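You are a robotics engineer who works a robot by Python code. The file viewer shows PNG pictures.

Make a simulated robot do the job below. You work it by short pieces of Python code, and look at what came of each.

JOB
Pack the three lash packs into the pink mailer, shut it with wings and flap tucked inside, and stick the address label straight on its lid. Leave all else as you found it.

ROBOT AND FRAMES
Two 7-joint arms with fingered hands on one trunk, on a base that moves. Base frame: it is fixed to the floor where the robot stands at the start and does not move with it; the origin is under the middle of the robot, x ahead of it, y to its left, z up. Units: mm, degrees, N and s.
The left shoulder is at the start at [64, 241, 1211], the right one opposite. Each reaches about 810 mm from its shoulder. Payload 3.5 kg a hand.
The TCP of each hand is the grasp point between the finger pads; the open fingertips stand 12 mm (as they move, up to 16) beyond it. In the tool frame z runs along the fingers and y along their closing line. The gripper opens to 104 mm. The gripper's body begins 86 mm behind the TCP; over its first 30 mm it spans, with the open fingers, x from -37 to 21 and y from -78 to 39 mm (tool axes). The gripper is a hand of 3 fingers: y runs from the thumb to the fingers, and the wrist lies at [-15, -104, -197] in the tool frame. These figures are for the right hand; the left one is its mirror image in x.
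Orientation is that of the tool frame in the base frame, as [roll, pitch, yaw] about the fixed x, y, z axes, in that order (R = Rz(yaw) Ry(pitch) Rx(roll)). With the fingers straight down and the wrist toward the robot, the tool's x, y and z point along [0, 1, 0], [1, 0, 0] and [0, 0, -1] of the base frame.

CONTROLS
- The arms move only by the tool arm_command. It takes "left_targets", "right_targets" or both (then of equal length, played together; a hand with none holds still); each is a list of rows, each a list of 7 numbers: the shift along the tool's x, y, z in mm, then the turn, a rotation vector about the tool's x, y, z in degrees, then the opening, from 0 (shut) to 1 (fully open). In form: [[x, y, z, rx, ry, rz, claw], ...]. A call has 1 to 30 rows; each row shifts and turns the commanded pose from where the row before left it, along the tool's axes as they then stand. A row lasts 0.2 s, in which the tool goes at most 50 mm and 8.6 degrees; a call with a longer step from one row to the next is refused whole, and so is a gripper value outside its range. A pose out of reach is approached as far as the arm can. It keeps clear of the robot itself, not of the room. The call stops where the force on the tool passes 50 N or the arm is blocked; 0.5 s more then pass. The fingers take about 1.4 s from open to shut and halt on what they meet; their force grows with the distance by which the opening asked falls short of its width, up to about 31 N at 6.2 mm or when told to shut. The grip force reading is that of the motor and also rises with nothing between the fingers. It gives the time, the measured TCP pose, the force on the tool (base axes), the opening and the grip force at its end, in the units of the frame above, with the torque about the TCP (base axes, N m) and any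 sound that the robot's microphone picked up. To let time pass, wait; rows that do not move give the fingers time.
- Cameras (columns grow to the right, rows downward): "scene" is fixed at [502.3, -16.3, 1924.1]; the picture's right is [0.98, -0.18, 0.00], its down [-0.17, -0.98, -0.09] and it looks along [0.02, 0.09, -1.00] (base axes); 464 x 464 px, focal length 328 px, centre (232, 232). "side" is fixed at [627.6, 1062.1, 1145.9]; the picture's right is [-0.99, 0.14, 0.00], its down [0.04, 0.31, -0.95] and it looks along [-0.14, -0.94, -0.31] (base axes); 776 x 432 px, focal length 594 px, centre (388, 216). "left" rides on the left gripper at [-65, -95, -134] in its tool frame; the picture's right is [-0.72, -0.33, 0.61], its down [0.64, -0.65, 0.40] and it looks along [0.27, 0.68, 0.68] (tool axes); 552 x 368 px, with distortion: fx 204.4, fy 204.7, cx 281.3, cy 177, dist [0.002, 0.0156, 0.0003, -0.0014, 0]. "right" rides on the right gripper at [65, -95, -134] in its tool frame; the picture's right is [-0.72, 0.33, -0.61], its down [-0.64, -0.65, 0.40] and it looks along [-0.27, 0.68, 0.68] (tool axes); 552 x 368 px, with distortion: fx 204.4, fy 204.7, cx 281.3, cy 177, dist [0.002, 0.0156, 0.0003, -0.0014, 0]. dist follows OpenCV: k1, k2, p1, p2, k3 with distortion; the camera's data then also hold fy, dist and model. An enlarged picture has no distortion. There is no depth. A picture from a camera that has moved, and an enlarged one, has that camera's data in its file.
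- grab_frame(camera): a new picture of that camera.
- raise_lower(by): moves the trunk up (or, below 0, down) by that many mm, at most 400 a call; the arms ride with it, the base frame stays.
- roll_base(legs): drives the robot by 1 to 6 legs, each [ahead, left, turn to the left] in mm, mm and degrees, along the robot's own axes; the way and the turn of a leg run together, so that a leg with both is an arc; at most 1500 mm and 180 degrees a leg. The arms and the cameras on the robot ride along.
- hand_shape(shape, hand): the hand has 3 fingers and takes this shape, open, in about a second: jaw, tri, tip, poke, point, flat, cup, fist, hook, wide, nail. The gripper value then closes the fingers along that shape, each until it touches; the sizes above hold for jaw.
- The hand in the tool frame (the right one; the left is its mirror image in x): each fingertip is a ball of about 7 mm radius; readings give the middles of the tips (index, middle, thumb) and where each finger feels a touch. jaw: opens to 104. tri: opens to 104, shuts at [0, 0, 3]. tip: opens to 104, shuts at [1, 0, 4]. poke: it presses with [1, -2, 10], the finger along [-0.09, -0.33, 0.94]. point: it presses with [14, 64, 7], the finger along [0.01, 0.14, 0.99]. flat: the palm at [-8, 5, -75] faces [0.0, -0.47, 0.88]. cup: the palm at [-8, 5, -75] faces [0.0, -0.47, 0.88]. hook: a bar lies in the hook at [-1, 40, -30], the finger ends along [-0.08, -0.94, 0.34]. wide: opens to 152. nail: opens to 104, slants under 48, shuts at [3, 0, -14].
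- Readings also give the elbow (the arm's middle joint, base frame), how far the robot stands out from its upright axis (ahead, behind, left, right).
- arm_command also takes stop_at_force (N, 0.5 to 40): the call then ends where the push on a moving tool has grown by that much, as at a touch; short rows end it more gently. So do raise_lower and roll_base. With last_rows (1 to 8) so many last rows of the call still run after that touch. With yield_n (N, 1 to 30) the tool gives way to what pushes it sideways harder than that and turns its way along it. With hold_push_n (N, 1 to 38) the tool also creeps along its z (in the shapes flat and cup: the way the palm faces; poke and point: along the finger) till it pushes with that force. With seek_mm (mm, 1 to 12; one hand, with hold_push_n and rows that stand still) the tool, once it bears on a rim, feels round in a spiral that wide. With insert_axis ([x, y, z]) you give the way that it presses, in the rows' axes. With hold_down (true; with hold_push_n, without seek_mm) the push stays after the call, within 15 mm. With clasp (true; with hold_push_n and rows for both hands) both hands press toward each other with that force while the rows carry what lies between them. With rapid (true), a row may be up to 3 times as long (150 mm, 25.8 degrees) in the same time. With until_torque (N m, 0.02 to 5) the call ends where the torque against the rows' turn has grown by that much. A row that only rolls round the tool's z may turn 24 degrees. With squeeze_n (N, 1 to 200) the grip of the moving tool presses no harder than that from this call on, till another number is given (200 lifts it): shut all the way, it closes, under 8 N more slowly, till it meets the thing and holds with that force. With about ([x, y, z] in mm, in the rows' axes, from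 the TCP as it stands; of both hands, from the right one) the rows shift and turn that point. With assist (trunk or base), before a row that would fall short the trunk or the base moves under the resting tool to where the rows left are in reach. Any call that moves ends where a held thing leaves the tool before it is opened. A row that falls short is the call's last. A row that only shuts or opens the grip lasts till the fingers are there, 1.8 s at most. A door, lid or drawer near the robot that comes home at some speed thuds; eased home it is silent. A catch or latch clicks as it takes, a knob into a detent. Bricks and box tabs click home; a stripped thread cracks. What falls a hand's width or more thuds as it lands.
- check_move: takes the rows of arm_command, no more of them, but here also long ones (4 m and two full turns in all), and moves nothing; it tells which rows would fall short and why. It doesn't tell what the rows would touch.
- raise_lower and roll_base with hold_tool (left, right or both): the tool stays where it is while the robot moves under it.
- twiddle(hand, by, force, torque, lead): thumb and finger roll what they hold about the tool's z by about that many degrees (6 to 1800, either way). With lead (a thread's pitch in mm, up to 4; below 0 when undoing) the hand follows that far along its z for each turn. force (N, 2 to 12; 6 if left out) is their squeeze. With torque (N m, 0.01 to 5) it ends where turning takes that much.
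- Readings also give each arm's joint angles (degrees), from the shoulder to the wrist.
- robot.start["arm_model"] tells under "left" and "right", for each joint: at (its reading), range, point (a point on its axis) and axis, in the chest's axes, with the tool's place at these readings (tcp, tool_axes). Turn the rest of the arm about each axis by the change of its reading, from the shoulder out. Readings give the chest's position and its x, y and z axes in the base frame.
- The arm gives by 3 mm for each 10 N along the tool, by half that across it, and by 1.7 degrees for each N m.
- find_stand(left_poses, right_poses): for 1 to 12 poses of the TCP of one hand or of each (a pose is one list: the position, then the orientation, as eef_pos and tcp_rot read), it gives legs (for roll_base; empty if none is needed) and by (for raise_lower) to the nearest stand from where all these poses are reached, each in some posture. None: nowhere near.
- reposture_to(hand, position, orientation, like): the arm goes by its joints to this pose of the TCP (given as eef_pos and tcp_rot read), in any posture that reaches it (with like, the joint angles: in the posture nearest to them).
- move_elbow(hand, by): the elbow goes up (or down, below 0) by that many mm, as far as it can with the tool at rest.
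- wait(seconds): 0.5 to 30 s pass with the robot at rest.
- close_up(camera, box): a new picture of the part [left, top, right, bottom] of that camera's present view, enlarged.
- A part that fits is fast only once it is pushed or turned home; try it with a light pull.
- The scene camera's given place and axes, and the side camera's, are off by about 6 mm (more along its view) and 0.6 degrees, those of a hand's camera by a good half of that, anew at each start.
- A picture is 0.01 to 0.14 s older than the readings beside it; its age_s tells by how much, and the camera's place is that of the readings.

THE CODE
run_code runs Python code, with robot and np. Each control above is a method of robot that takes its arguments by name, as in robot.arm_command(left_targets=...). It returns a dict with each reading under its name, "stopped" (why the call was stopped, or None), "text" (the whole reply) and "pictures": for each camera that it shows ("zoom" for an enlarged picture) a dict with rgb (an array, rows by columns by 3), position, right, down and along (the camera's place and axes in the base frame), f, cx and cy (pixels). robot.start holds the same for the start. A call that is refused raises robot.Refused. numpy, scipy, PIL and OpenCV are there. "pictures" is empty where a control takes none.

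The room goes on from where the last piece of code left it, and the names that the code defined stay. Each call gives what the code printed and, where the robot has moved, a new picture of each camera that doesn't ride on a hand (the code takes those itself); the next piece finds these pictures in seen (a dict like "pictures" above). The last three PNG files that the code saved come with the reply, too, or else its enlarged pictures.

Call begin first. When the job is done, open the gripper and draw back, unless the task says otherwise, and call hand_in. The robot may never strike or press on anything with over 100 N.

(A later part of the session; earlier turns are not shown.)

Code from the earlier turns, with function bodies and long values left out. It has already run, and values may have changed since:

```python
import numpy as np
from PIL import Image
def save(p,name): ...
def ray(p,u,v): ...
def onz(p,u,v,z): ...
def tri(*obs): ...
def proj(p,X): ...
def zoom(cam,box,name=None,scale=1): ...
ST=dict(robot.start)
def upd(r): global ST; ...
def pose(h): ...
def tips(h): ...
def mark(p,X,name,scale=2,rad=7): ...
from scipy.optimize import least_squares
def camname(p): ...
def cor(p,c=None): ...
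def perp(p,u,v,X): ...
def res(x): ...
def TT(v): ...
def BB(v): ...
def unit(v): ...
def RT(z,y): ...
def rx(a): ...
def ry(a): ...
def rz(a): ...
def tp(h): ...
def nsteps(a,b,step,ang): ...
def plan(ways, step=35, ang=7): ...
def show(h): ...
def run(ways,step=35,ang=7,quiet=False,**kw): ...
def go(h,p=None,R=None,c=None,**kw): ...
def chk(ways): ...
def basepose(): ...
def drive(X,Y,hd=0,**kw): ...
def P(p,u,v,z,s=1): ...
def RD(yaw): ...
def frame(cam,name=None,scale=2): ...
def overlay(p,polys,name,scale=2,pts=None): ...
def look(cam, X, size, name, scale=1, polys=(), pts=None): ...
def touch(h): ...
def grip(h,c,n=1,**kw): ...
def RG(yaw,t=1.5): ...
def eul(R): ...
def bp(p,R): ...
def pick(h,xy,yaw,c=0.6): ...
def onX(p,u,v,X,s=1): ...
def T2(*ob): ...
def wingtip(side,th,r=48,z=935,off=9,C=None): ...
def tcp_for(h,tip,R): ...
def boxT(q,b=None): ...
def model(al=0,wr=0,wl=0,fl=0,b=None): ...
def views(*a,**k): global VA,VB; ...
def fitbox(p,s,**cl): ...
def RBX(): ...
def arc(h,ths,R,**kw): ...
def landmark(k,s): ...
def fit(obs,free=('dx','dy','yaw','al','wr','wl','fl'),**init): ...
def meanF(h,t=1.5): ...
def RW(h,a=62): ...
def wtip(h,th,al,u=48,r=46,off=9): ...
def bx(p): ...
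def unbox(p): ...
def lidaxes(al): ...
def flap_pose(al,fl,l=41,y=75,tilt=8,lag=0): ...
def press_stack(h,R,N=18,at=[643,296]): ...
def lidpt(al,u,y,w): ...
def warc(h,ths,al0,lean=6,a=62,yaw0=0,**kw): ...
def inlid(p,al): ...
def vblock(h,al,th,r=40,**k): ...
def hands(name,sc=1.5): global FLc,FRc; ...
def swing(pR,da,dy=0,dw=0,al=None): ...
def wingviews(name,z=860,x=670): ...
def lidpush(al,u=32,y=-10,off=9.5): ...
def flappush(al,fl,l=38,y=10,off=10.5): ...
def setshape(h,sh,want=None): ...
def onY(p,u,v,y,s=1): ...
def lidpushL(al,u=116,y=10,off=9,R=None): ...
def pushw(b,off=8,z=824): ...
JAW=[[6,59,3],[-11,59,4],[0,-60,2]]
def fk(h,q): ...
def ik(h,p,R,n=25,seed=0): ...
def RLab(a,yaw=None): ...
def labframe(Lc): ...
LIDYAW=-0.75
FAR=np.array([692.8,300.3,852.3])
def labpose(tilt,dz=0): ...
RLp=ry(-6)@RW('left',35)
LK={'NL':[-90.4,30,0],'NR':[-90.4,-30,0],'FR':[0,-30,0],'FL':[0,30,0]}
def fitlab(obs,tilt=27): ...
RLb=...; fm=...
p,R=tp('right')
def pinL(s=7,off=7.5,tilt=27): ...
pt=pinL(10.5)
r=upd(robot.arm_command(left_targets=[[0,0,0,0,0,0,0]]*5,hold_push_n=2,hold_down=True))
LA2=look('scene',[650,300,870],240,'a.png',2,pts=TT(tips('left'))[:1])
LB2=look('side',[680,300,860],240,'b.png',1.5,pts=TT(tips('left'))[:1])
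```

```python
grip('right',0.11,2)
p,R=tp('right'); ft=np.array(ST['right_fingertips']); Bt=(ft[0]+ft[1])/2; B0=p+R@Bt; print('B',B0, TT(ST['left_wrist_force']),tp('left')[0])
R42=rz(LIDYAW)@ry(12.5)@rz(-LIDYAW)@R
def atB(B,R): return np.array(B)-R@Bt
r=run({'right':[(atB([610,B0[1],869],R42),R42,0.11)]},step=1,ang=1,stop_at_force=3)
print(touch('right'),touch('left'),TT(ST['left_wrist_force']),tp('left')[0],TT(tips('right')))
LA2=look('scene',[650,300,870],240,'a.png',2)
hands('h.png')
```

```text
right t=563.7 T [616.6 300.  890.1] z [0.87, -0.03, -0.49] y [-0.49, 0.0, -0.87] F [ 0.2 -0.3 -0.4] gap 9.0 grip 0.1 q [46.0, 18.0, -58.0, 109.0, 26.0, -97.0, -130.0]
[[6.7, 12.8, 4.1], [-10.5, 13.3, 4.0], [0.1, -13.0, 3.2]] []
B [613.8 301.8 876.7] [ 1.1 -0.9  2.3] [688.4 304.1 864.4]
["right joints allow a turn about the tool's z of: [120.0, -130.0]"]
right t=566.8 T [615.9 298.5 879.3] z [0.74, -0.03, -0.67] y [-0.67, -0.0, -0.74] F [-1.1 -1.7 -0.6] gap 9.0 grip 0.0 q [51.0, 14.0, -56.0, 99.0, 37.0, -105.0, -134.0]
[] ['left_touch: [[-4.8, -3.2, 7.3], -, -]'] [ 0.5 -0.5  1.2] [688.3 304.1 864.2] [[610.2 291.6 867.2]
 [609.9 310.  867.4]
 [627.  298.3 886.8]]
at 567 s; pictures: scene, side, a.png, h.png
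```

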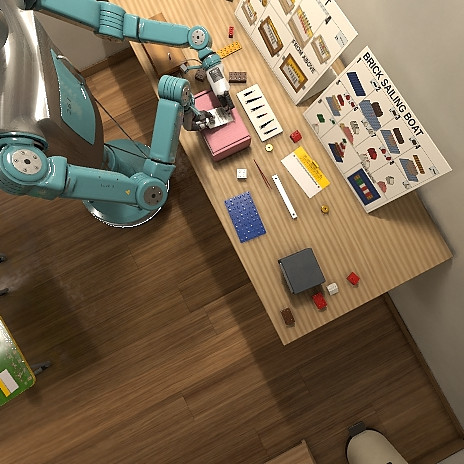

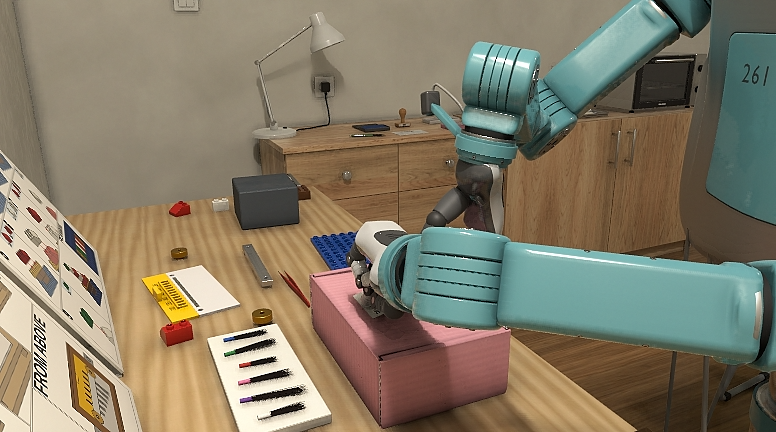

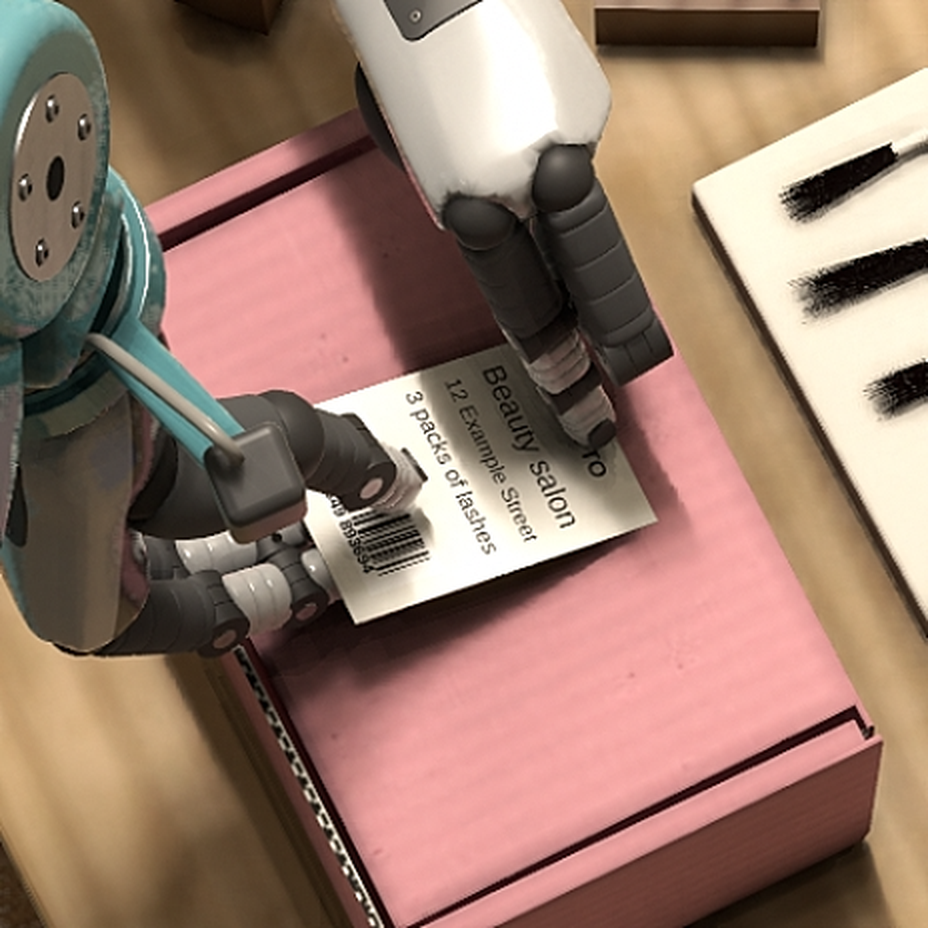

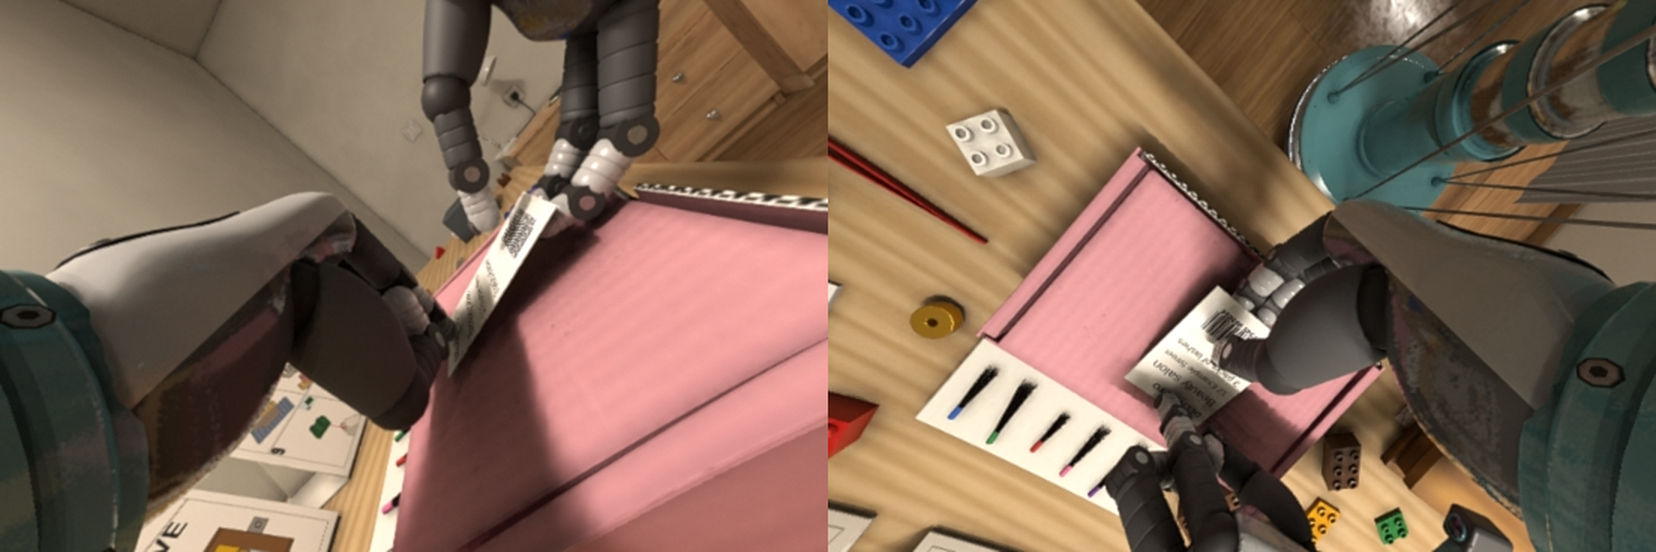

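```python
a=P(LA2,657,520,852.6,2)
for z in (872,875,878):
    b=P(LA2,355,624,z,2); d=a-b; print(a,b,np.linalg.norm(d),np.degrees(np.arctan2(d[1],d[0])))
print(meanF('left',1))
```

```text
[690.5 271.7 852.6] [603.9 274.5 872. ] 88.79557286716732 -1.9069269802674165
[690.5 271.7 852.6] [603.6 273.3 875. ] 89.82852397244191 -1.0826566627871799
[690.5 271.7 852.6] [603.2 272.1 878. ] 90.96716706898316 -0.2649799873650206
[-0.1  0.2  2.5]
at 568 s; pictures: scene, side
```

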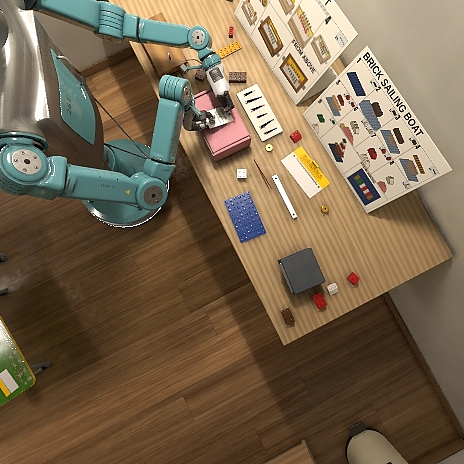

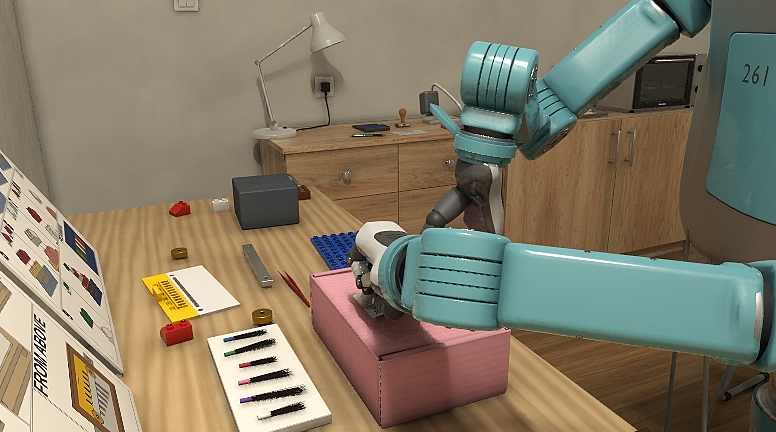

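```python
p,R=tp('right')
for d in (7,14,22):
    r=run({'right':[(p+[-d,0.013*d,0.5],R42,0.11)]},step=0.8,ang=1,stop_at_force=3,quiet=True)
    print(d,tp('right')[0],TT(ST['right_wrist_force']),touch('right'),touch('left'),TT(ST['left_wrist_force']),tp('left')[0])
    if r['stopped']: break
print(meanF('left',1),tp('left')[0])
LA2=look('scene',[650,300,870],240,'a.png',2)
hands('h.png')
```

```text
["right joints allow a turn about the tool's z of: [120.0, -130.0]"]
7 [607.3 298.4 879.6] [-0.  -0.8 -0.1] [] ['left_touch: [[-3.8, -2.4, 6.9], -, -]'] [-0.5  0.2  2.4] [687.9 303.6 864.4]
["right joints allow a turn about the tool's z of: [120.0, -130.0]"]
14 [602.9 299.8 880.1] [-0.4  1.   0.8] [] ['left_touch: [[-4.0, -2.0, 8.0], -, -]'] [ 0.  -0.2  0.4] [687.9 303.6 864.3]
["right joints allow a turn about the tool's z of: [130.0, -130.0]"]
22 [595.5 299.2 879.9] [ 0.4 -0.2  0.2] [] ['left_touch: [[-2.2, -1.6, 7.7], -, -]'] [-0.2  1.3  0.8] [688.4 303.3 861.3]
[ 0.7 -0.6  2.1] [688.2 303.5 861. ]
at 576 s; pictures: scene, side, a.png, h.png
```

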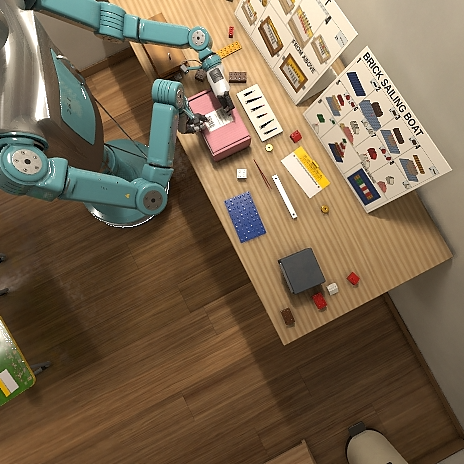

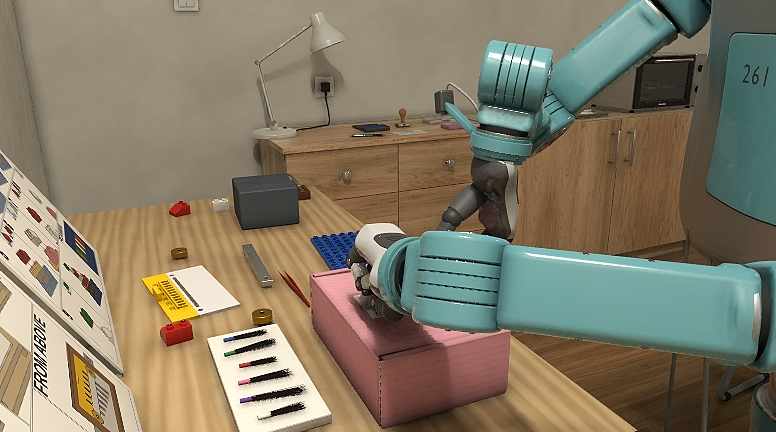

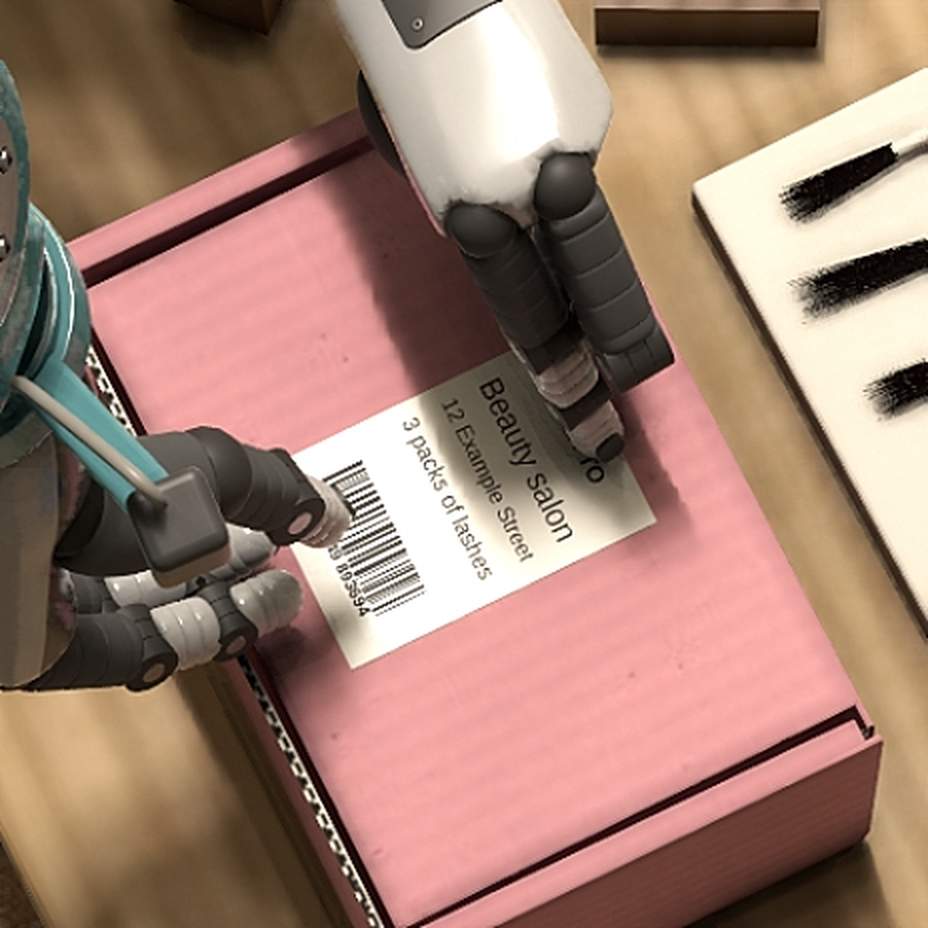

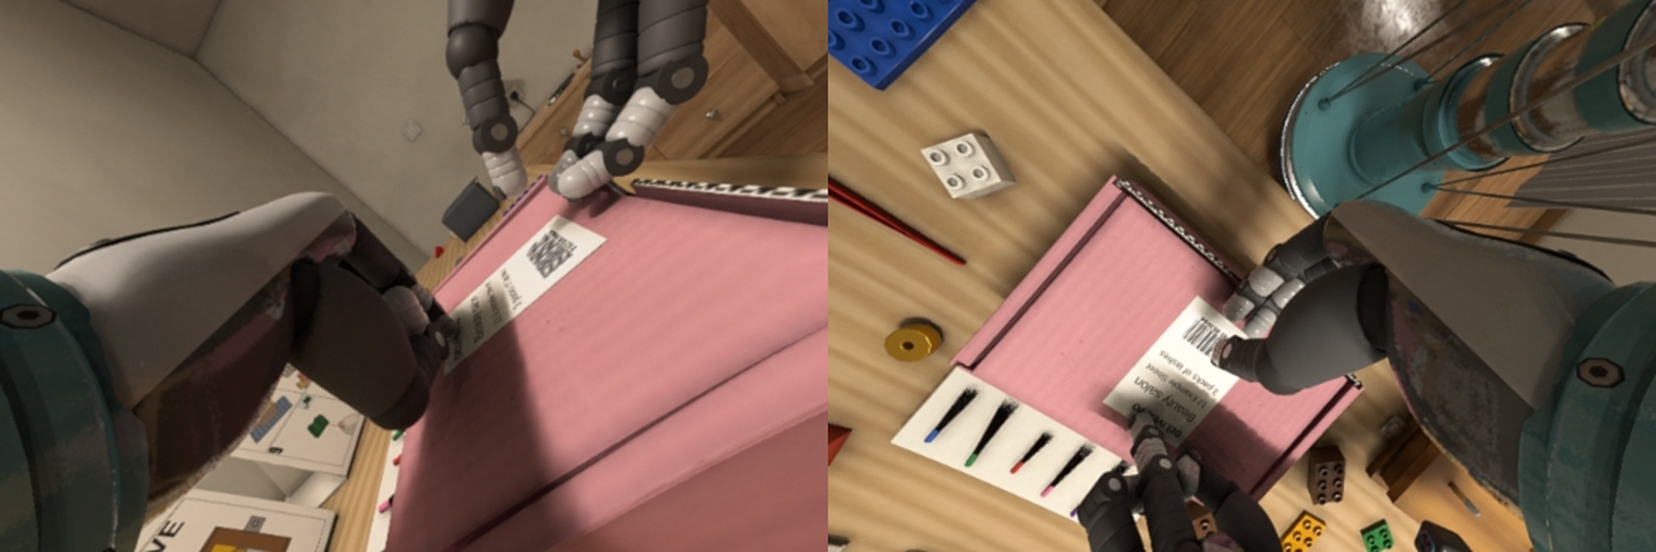

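```python
a=P(LA2,657,520,852.6,2); b=P(LA2,352,669,849,2); d=a-b; print(a,b,np.linalg.norm(d),np.degrees(np.arctan2(d[1],d[0])))
p,R=tp('right')
run({'right':[(p+[-8,0,15],R42,0.11),(p+[-60,-110,70],RLab(25),0.11)]},step=15,ang=4)
r=upd(robot.arm_command(left_targets=[[0,0,0,0,0,0,0]]*10,hold_push_n=6)); show('left')
def press(X,Y,F=6,n=8):
    p,R=tp('left'); zl=847.8+(X-580)*0.04
    pt=tcp_for('left',[X,Y,zl+7.5],RLp)
    run({'left':[([p[0],p[1],p[2]+12],RLp,0),(pt+[0,0,9],RLp,0)]},step=10,quiet=True)
    r=go('left',pt+[0,0,-3],RLp,0,step=1.2,quiet=True,stop_at_force=2)
    r=upd(robot.arm_command(left_targets=[[0,0,0,0,0,0,0]]*n,hold_push_n=F))
    print('pressed',TT(tips('left'))[0],TT(ST['left_mean force']),touch('left'),[l for l in r['text'].split('\n') if 'sound' in l or 'hear' in l])
press(646,301,7,10)
LA2=look('scene',[650,300,870],240,'a.png',2)
hands('h.png')
```

```text
[690.5 271.7 852.6] [600.5 273.3 849. ] 90.0715382809068 -1.065896712625016
["right joints allow a turn about the tool's z of: [200.0, -90.0]"]
right t=578.4 T [534.6 189.5 950.4] z [0.91, -0.01, -0.42] y [-0.42, 0.0, -0.91] F [ 0.4 -0.2  0.3] gap 9.1 grip 0.0 q [47.0, 50.0, -55.0, 137.0, 40.0, -90.0, -125.0]
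left t=580.7 T [688.7 302.5 860.2] z [0.09, -0.57, -0.82] y [-0.06, -0.82, 0.57] F [-1.1  0.8  5.9] gap 0.2 grip 0.1 q [43.0, 5.0, -30.0, 61.0, 87.0, -53.0, -80.0]
["left joints allow a turn about the tool's z of: [130.0, -50.0]"]
STOPPED: stopped in row 9 (left hand): the force on the tool changed by as much as was asked; the commanded pose now lies on the row's line, as far along as the tool got
["left joints allow a turn about the tool's z of: [130.0, -50.0]", "stopped in row 9 (left hand): the force on the tool changed by as much as was asked; the commanded pose now lies on the row's line, as far along as the tool got"]
pressed [644.7 300.3 855.9] [-0.8  0.7  6. ] ['left_touch: [[-3.3, -0.3, 9.1], -, -]'] []
at 587 s; pictures: scene, side, a.png, h.png
```

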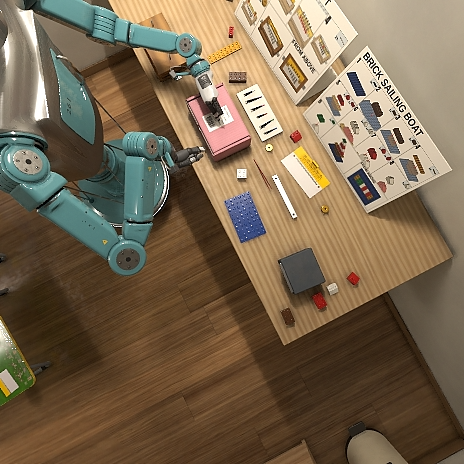

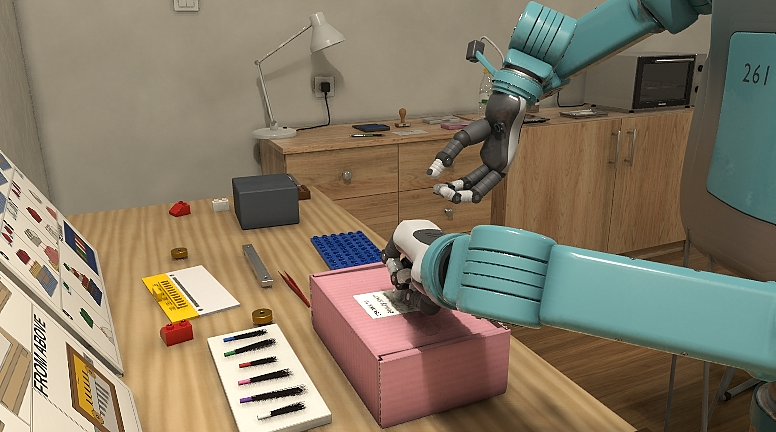

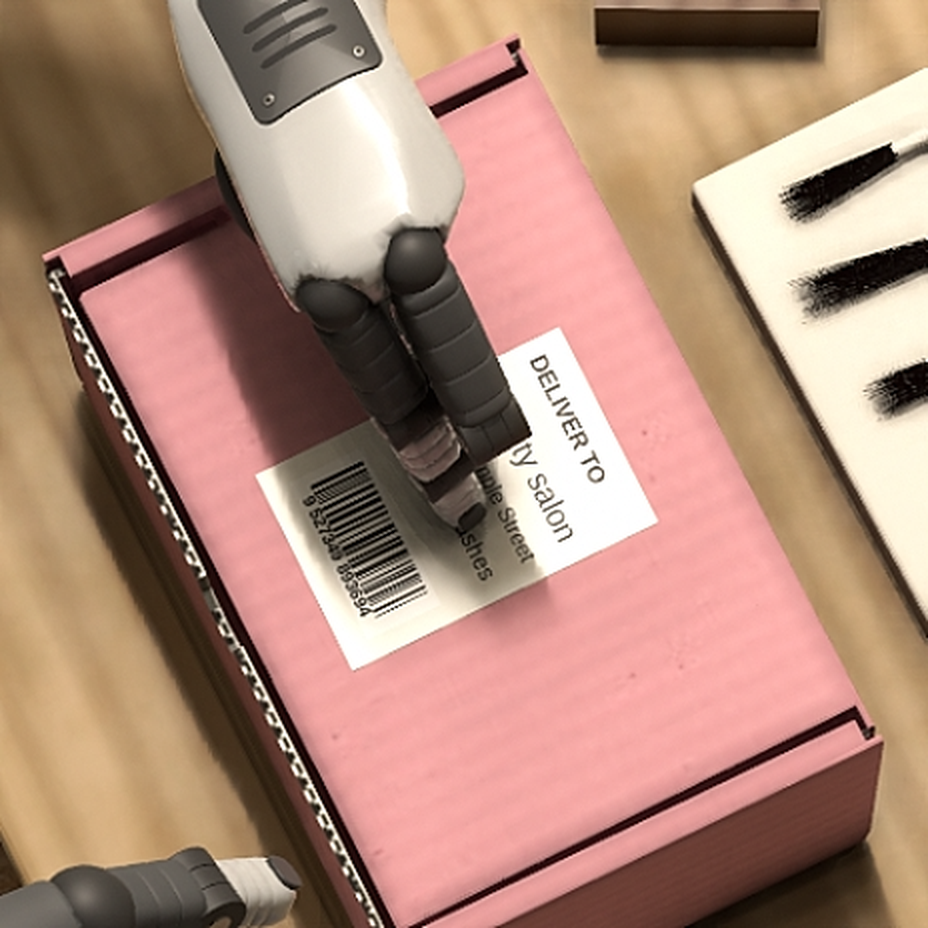

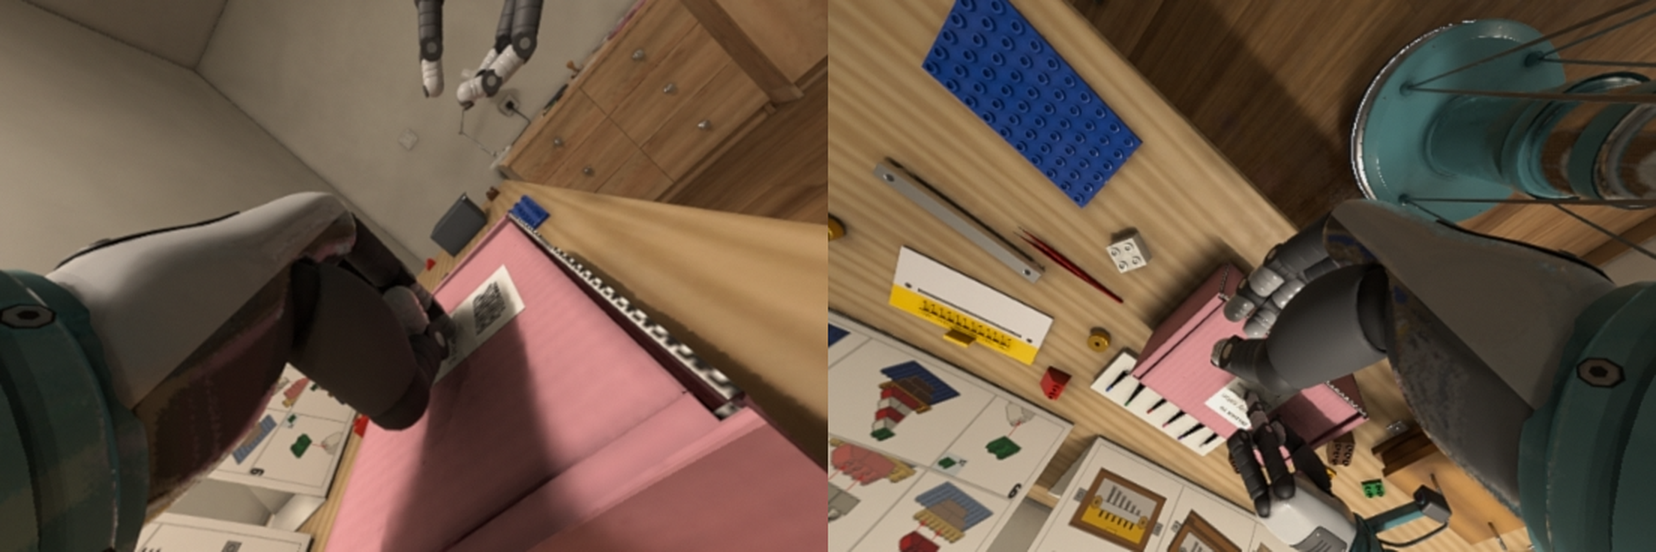

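```python
for X,Y in ((681,321),(680,281),(646,282),(611,282),(611,302),(612,322),(646,321)):
    press(X,Y,6,6)
p,R=tp('left'); go('left',p+[0,30,45],RLp,0,step=12)
LA2=look('scene',[650,300,870],240,'a.png',2)
hands('h.png')
```

```text
["left joints allow a turn about the tool's z of: [60.0, -70.0]"]
STOPPED: stopped in row 9 (left hand): the force on the tool changed by as much as was asked; the commanded pose now lies on the row's line, as far along as the tool got
["left joints allow a turn about the tool's z of: [60.0, -60.0]", "stopped in row 9 (left hand): the force on the tool changed by as much as was asked; the commanded pose now lies on the row's line, as far along as the tool got"]
pressed [681.2 317.5 858. ] [-1.   0.7  4.2] ['left_touch: [[-3.5, 1.9, 9.9], -, -]'] []
["left joints allow a turn about the tool's z of: [40.0, -60.0]"]
STOPPED: stopped in row 9 (left hand): the force on the tool changed by as much as was asked; the commanded pose now lies on the row's line, as far along as the tool got
["left joints allow a turn about the tool's z of: [40.0, -60.0]", "stopped in row 9 (left hand): the force on the tool changed by as much as was asked; the commanded pose now lies on the row's line, as far along as the tool got"]
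pressed [680.3 280.5 858.7] [-0.9  0.9  4. ] ['left_touch: [[-3.2, -1.2, 8.3], -, -]'] []
["left joints allow a turn about the tool's z of: [90.0, -50.0]"]
["left joints allow a turn about the tool's z of: [80.0, -50.0]"]
pressed [645.9 279.7 857.9] [-1.3  1.1  4.5] ['left_touch: [[-2.7, -2.0, 7.2], -, -]'] []
["left joints allow a turn about the tool's z of: [150.0, -40.0]"]
STOPPED: stopped in row 7 (left hand): the force on the tool changed by as much as was asked; the commanded pose now lies on the row's line, as far along as the tool got
["left joints allow a turn about the tool's z of: [150.0, -40.0]", "stopped in row 7 (left hand): the force on the tool changed by as much as was asked; the commanded pose now lies on the row's line, as far along as the tool got"]
pressed [611.4 282.4 854.8] [-0.6  0.4  4.5] ['left_touch: [[-1.8, -1.0, 6.7], -, -]'] []
["left joints allow a turn about the tool's z of: [160.0, -50.0]"]
STOPPED: stopped in row 9 (left hand): the force on the tool changed by as much as was asked; the commanded pose now lies on the row's line, as far along as the tool got
["left joints allow a turn about the tool's z of: [160.0, -50.0]", "stopped in row 9 (left hand): the force on the tool changed by as much as was asked; the commanded pose now lies on the row's line, as far along as the tool got"]
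pressed [611.9 301.3 855.7] [-0.7  0.6  4.4] ['left_touch: [[-2.9, -3.1, 6.7], -, -]'] []
["left joints allow a turn about the tool's z of: [160.0, -50.0]"]
STOPPED: stopped in row 7 (left hand): the force on the tool changed by as much as was asked; the commanded pose now lies on the row's line, as far along as the tool got
["left joints allow a turn about the tool's z of: [160.0, -50.0]", "stopped in row 7 (left hand): the force on the tool changed by as much as was asked; the commanded pose now lies on the row's line, as far along as the tool got"]
pressed [612.3 320.7 856.1] [-0.7  0.8  4.3] ['left_touch: [[-4.1, 1.6, 10.2], -, -]'] []
["left joints allow a turn about the tool's z of: [140.0, -60.0]"]
STOPPED: stopped in row 8 (left hand): the force on the tool changed by as much as was asked; the commanded pose now lies on the row's line, as far along as the tool got
["left joints allow a turn about the tool's z of: [140.0, -60.0]", "stopped in row 8 (left hand): the force on the tool changed by as much as was asked; the commanded pose now lies on the row's line, as far along as the tool got"]
pressed [648.1 318.  856.4] [-0.3 -0.1  4.4] ['left_touch: [[-3.4, -2.7, 6.9], -, -]'] []
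["left joints allow a turn about the tool's z of: [150.0, -70.0]"]
left t=627.1 T [647.2 351.2 901.2] z [0.09, -0.57, -0.82] y [-0.06, -0.82, 0.57] F [-0.1  0.   0. ] gap 0.2 grip 0.1 q [36.0, 19.0, -34.0, 88.0, 85.0, -51.0, -63.0]
at 627 s; pictures: scene, side, a.png, h.png
```

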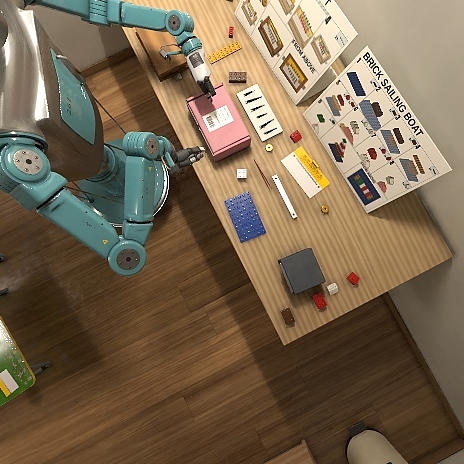

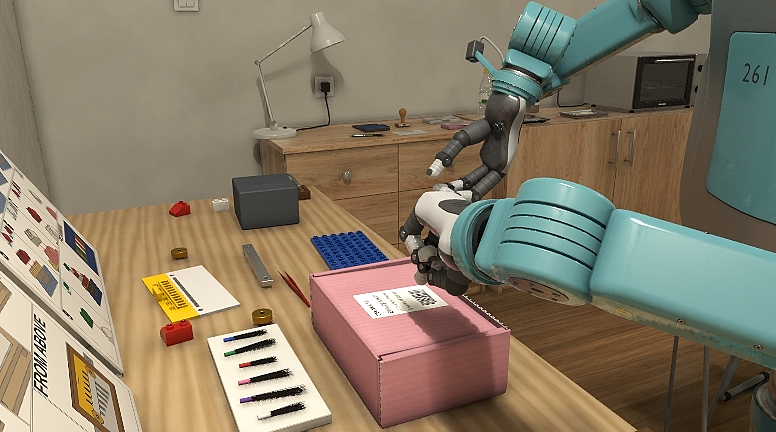

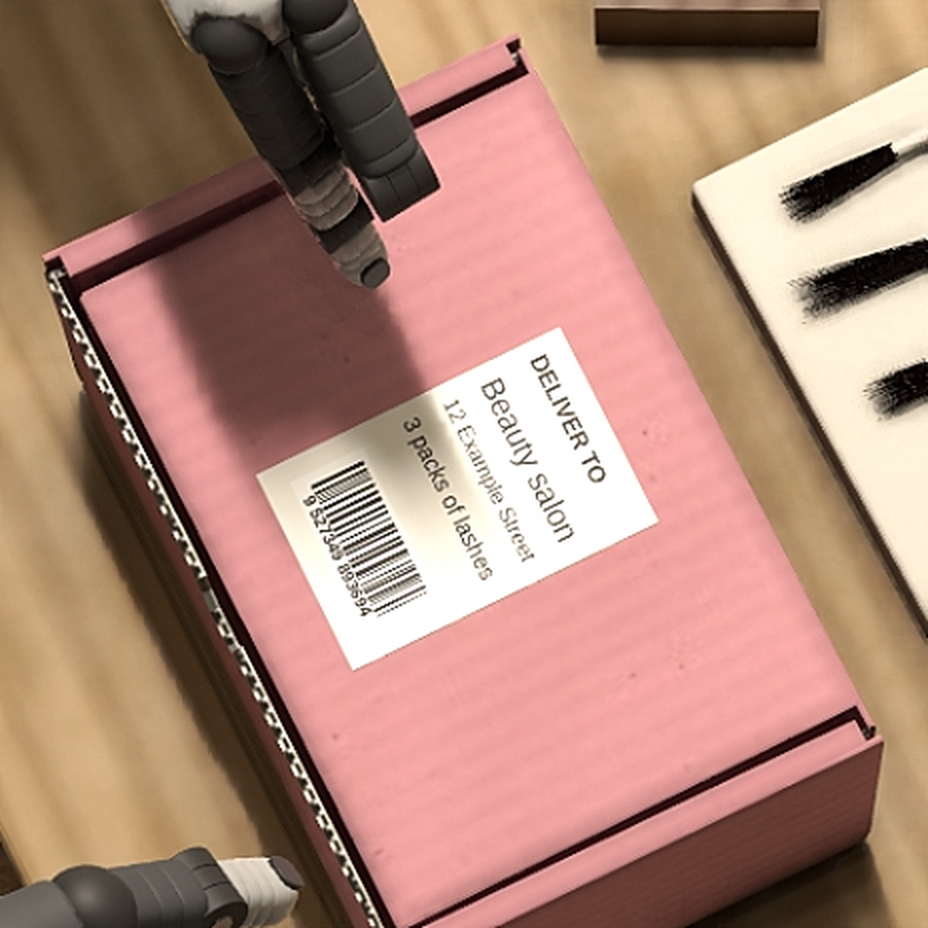

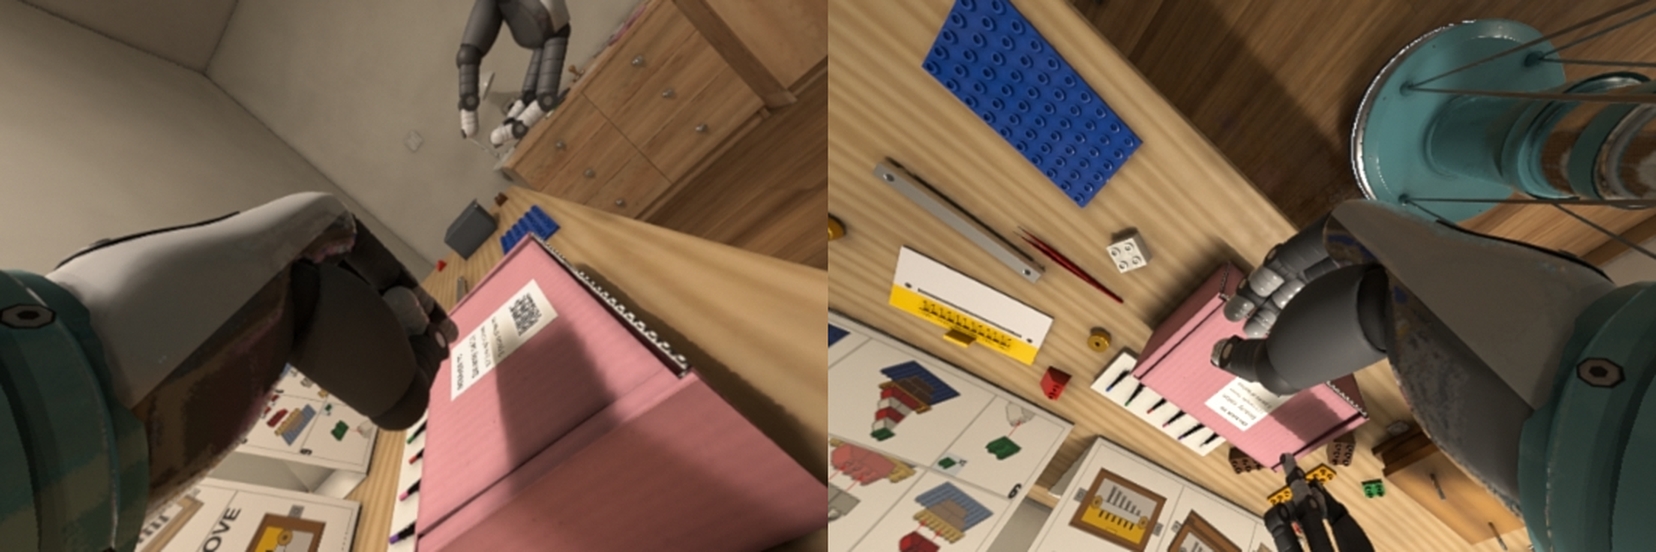

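```python
LAb=LA2
press(646,301,2.5,5)
p,R=tp('left')
rows=[[*map(float,R.T@np.array([0,-1.,0])),0,0,0,0]]*6
r=upd(robot.arm_command(left_targets=rows,hold_push_n=2.5)); show('left'); print(touch('left'),p)
p,R=tp('left'); run({'left':[(p+[0,0,12],RLp,0),(p+[0,50,45],RLp,0)]},step=10)
LA2=look('scene',[650,300,870],240,'a.png',2)
d=np.abs(LA2['rgb'].astype(int)-LAb['rgb'].astype(int)).sum(2)
Image.fromarray(np.clip(d*2,0,255).astype(np.uint8)).resize((928,928)).save('d.png')
```

```text
["left joints allow a turn about the tool's z of: [130.0, -60.0]"]
STOPPED: stopped in row 10 (left hand): the force on the tool changed by as much as was asked; the commanded pose now lies on the row's line, as far along as the tool got
["left joints allow a turn about the tool's z of: [130.0, -50.0]", "stopped in row 10 (left hand): the force on the tool changed by as much as was asked; the commanded pose now lies on the row's line, as far along as the tool got"]
pressed [645.8 299.2 856. ] [-0.2  0.1  2.2] ['left_touch: [[-2.2, -1.7, 8.0], -, -]'] []
left t=634.9 T [648.1 296.9 860. ] z [0.09, -0.57, -0.82] y [-0.06, -0.82, 0.57] F [-0.1  0.7  1.7] gap 0.2 grip 0.1 q [38.0, 9.0, -36.0, 74.0, 85.0, -47.0, -72.0]
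['left_touch: [[-3.4, -2.8, 7.8], -, -]'] [647.4 302.1 858.8]
["left joints allow a turn about the tool's z of: [150.0, -70.0]"]
left t=637.1 T [647.3 345.7 904.5] z [0.09, -0.57, -0.82] y [-0.06, -0.82, 0.57] F [-0.6  0.1 -0.7] gap 0.2 grip 0.0 q [36.0, 18.0, -34.0, 88.0, 84.0, -51.0, -62.0]
at 637 s; pictures: scene, side, a.png, d.png
```

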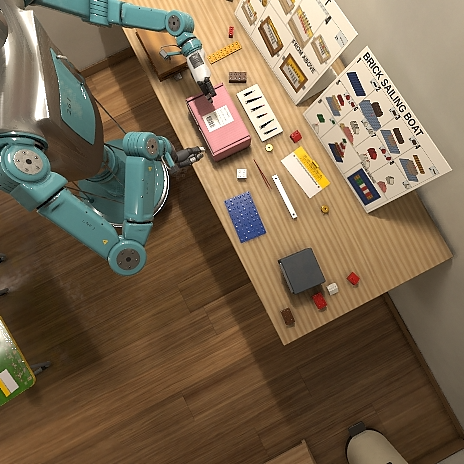

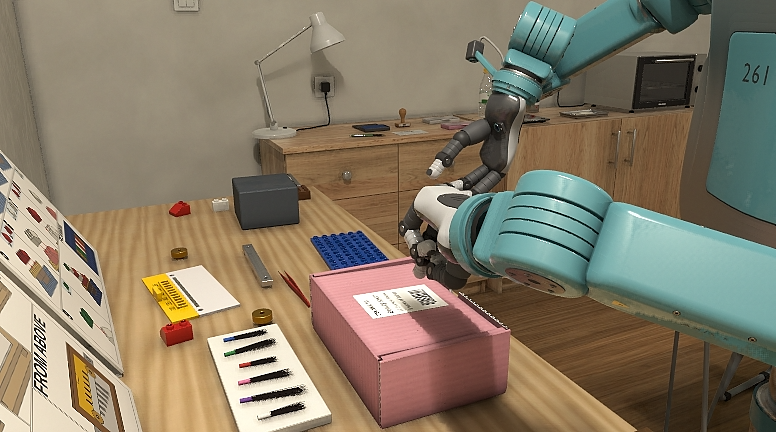

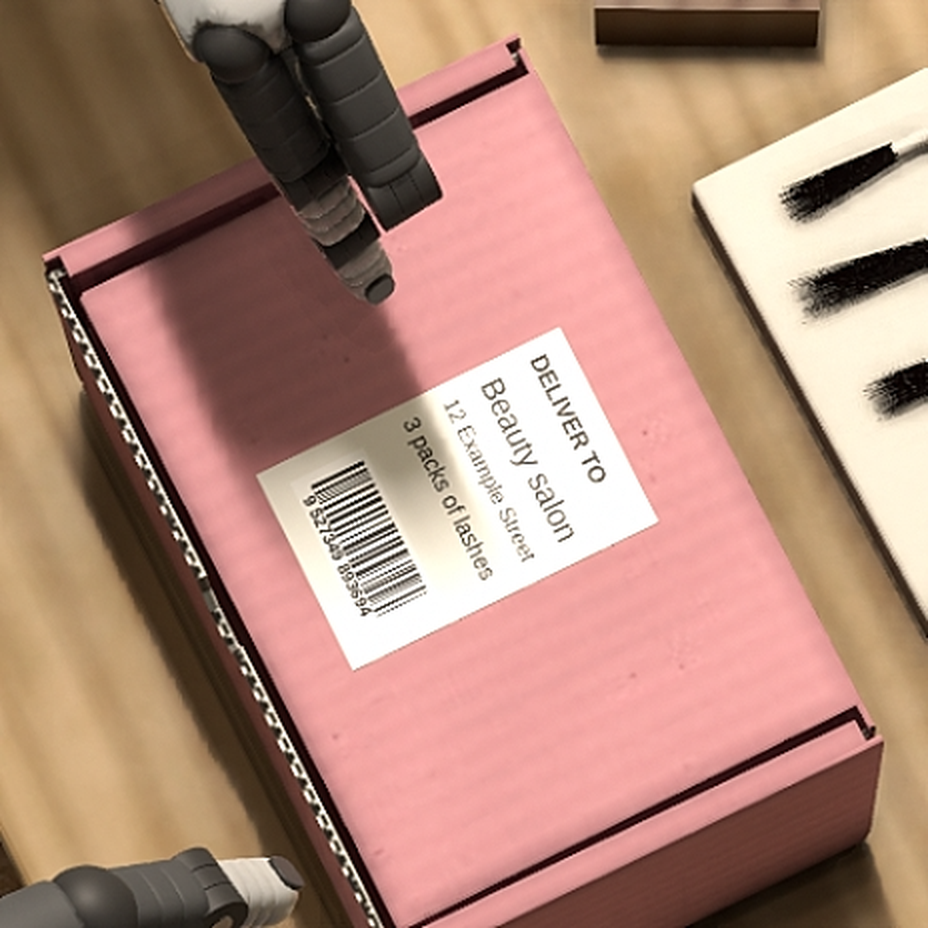

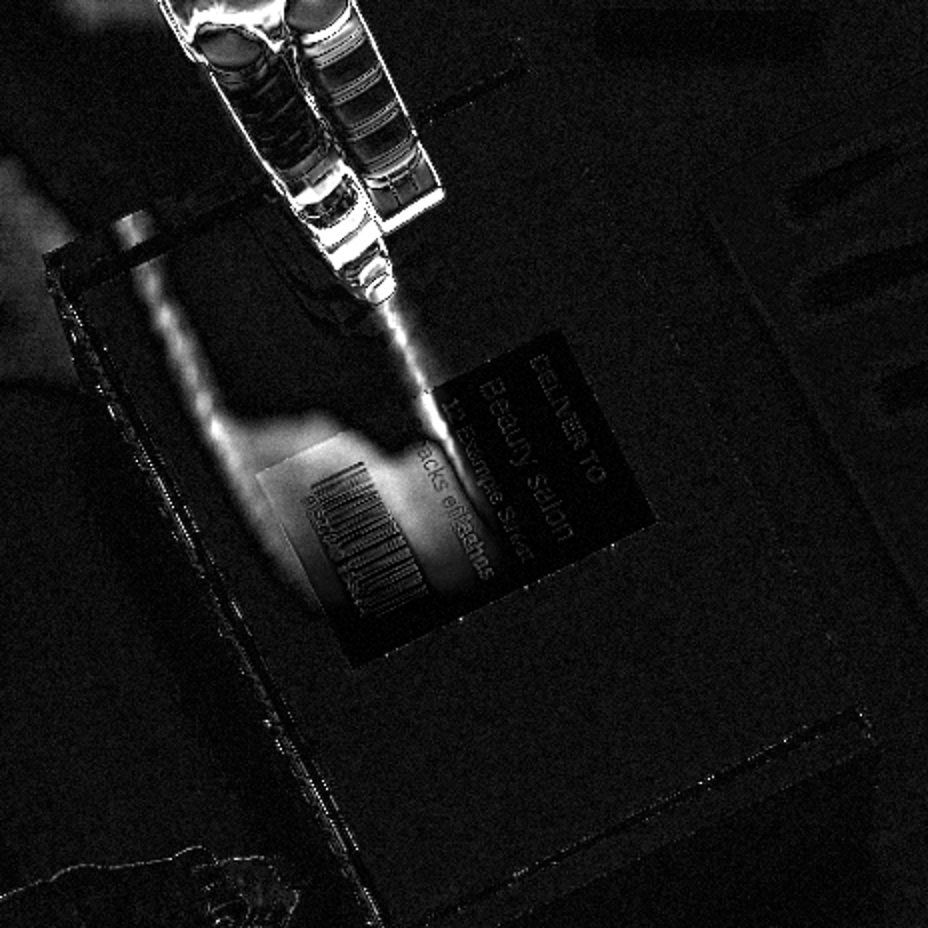

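```python
press(646,301,10,14)
p,R=tp('left'); run({'left':[(p+[0,0,25],RLp,0),([600,470,975],RLp,0)]},step=15)
(x,y),h=basepose()
drive(-30,y,h)
setshape('left','jaw',JAW)
grip('right',1.0,1,squeeze_n=200)
robot.wait(seconds=20)
A=look('scene',[650,300,850],300,'a.png',2)
B=look('side',[650,300,825],330,'b.png',1.5)
S1=frame('scene')
print([k for k in robot.start['pictures']])
a=robot.start['pictures']['scene']['rgb']; b=S1['rgb']
Image.fromarray(np.hstack([a[:360,100:],b[:360,100:]])).resize((1456,720),Image.LANCZOS).save('cmp.png')
```

```text
["left joints allow a turn about the tool's z of: [130.0, -50.0]"]
STOPPED: stopped in row 11 (left hand): the force on the tool changed by as much as was asked; the commanded pose now lies on the row's line, as far along as the tool got
["left joints allow a turn about the tool's z of: [130.0, -50.0]", "stopped in row 11 (left hand): the force on the tool changed by as much as was asked; the commanded pose now lies on the row's line, as far along as the tool got"]
pressed [645.6 299.6 857.4] [-1.7  2.7  8.4] ['left_touch: [[-2.7, -0.2, 7.9], -, -]'] []
["left joints allow a turn about the tool's z of: [170.0, -120.0]"]
left t=648.8 T [601.4 467.8 972.1] z [0.09, -0.57, -0.82] y [-0.06, -0.82, 0.56] F [-0.6  1.   0. ] gap 0.2 grip 0.1 q [24.0, 39.0, -21.0, 115.0, 93.0, -56.0, -52.0]
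base (array([-30.8, 491.6]), np.float64(-15.0)) chest [  12.8  475.3 1215.5]
left jaw [[-5.9, 58.6, 3.1], [10.1, 59.2, 4.4], [-0.2, -58.8, 2.2]]
right t=657.6 T [356.4 188.8 949.4] z [0.91, -0.01, -0.42] y [-0.42, 0.0, -0.91] F [ 0.2  0.  -0.5] gap 97.9 grip 0.0 q [47.0, 50.0, -55.0, 137.0, 40.0, -90.0, -125.0]
[[6.4, 56.1, 4.2], [-10.8, 59.2, 4.4], [0.5, -58.8, 1.8]] []
['scene', 'right', 'left', 'side']
at 680 s; pictures: scene, side, a.png, b.png, cmp.png
```

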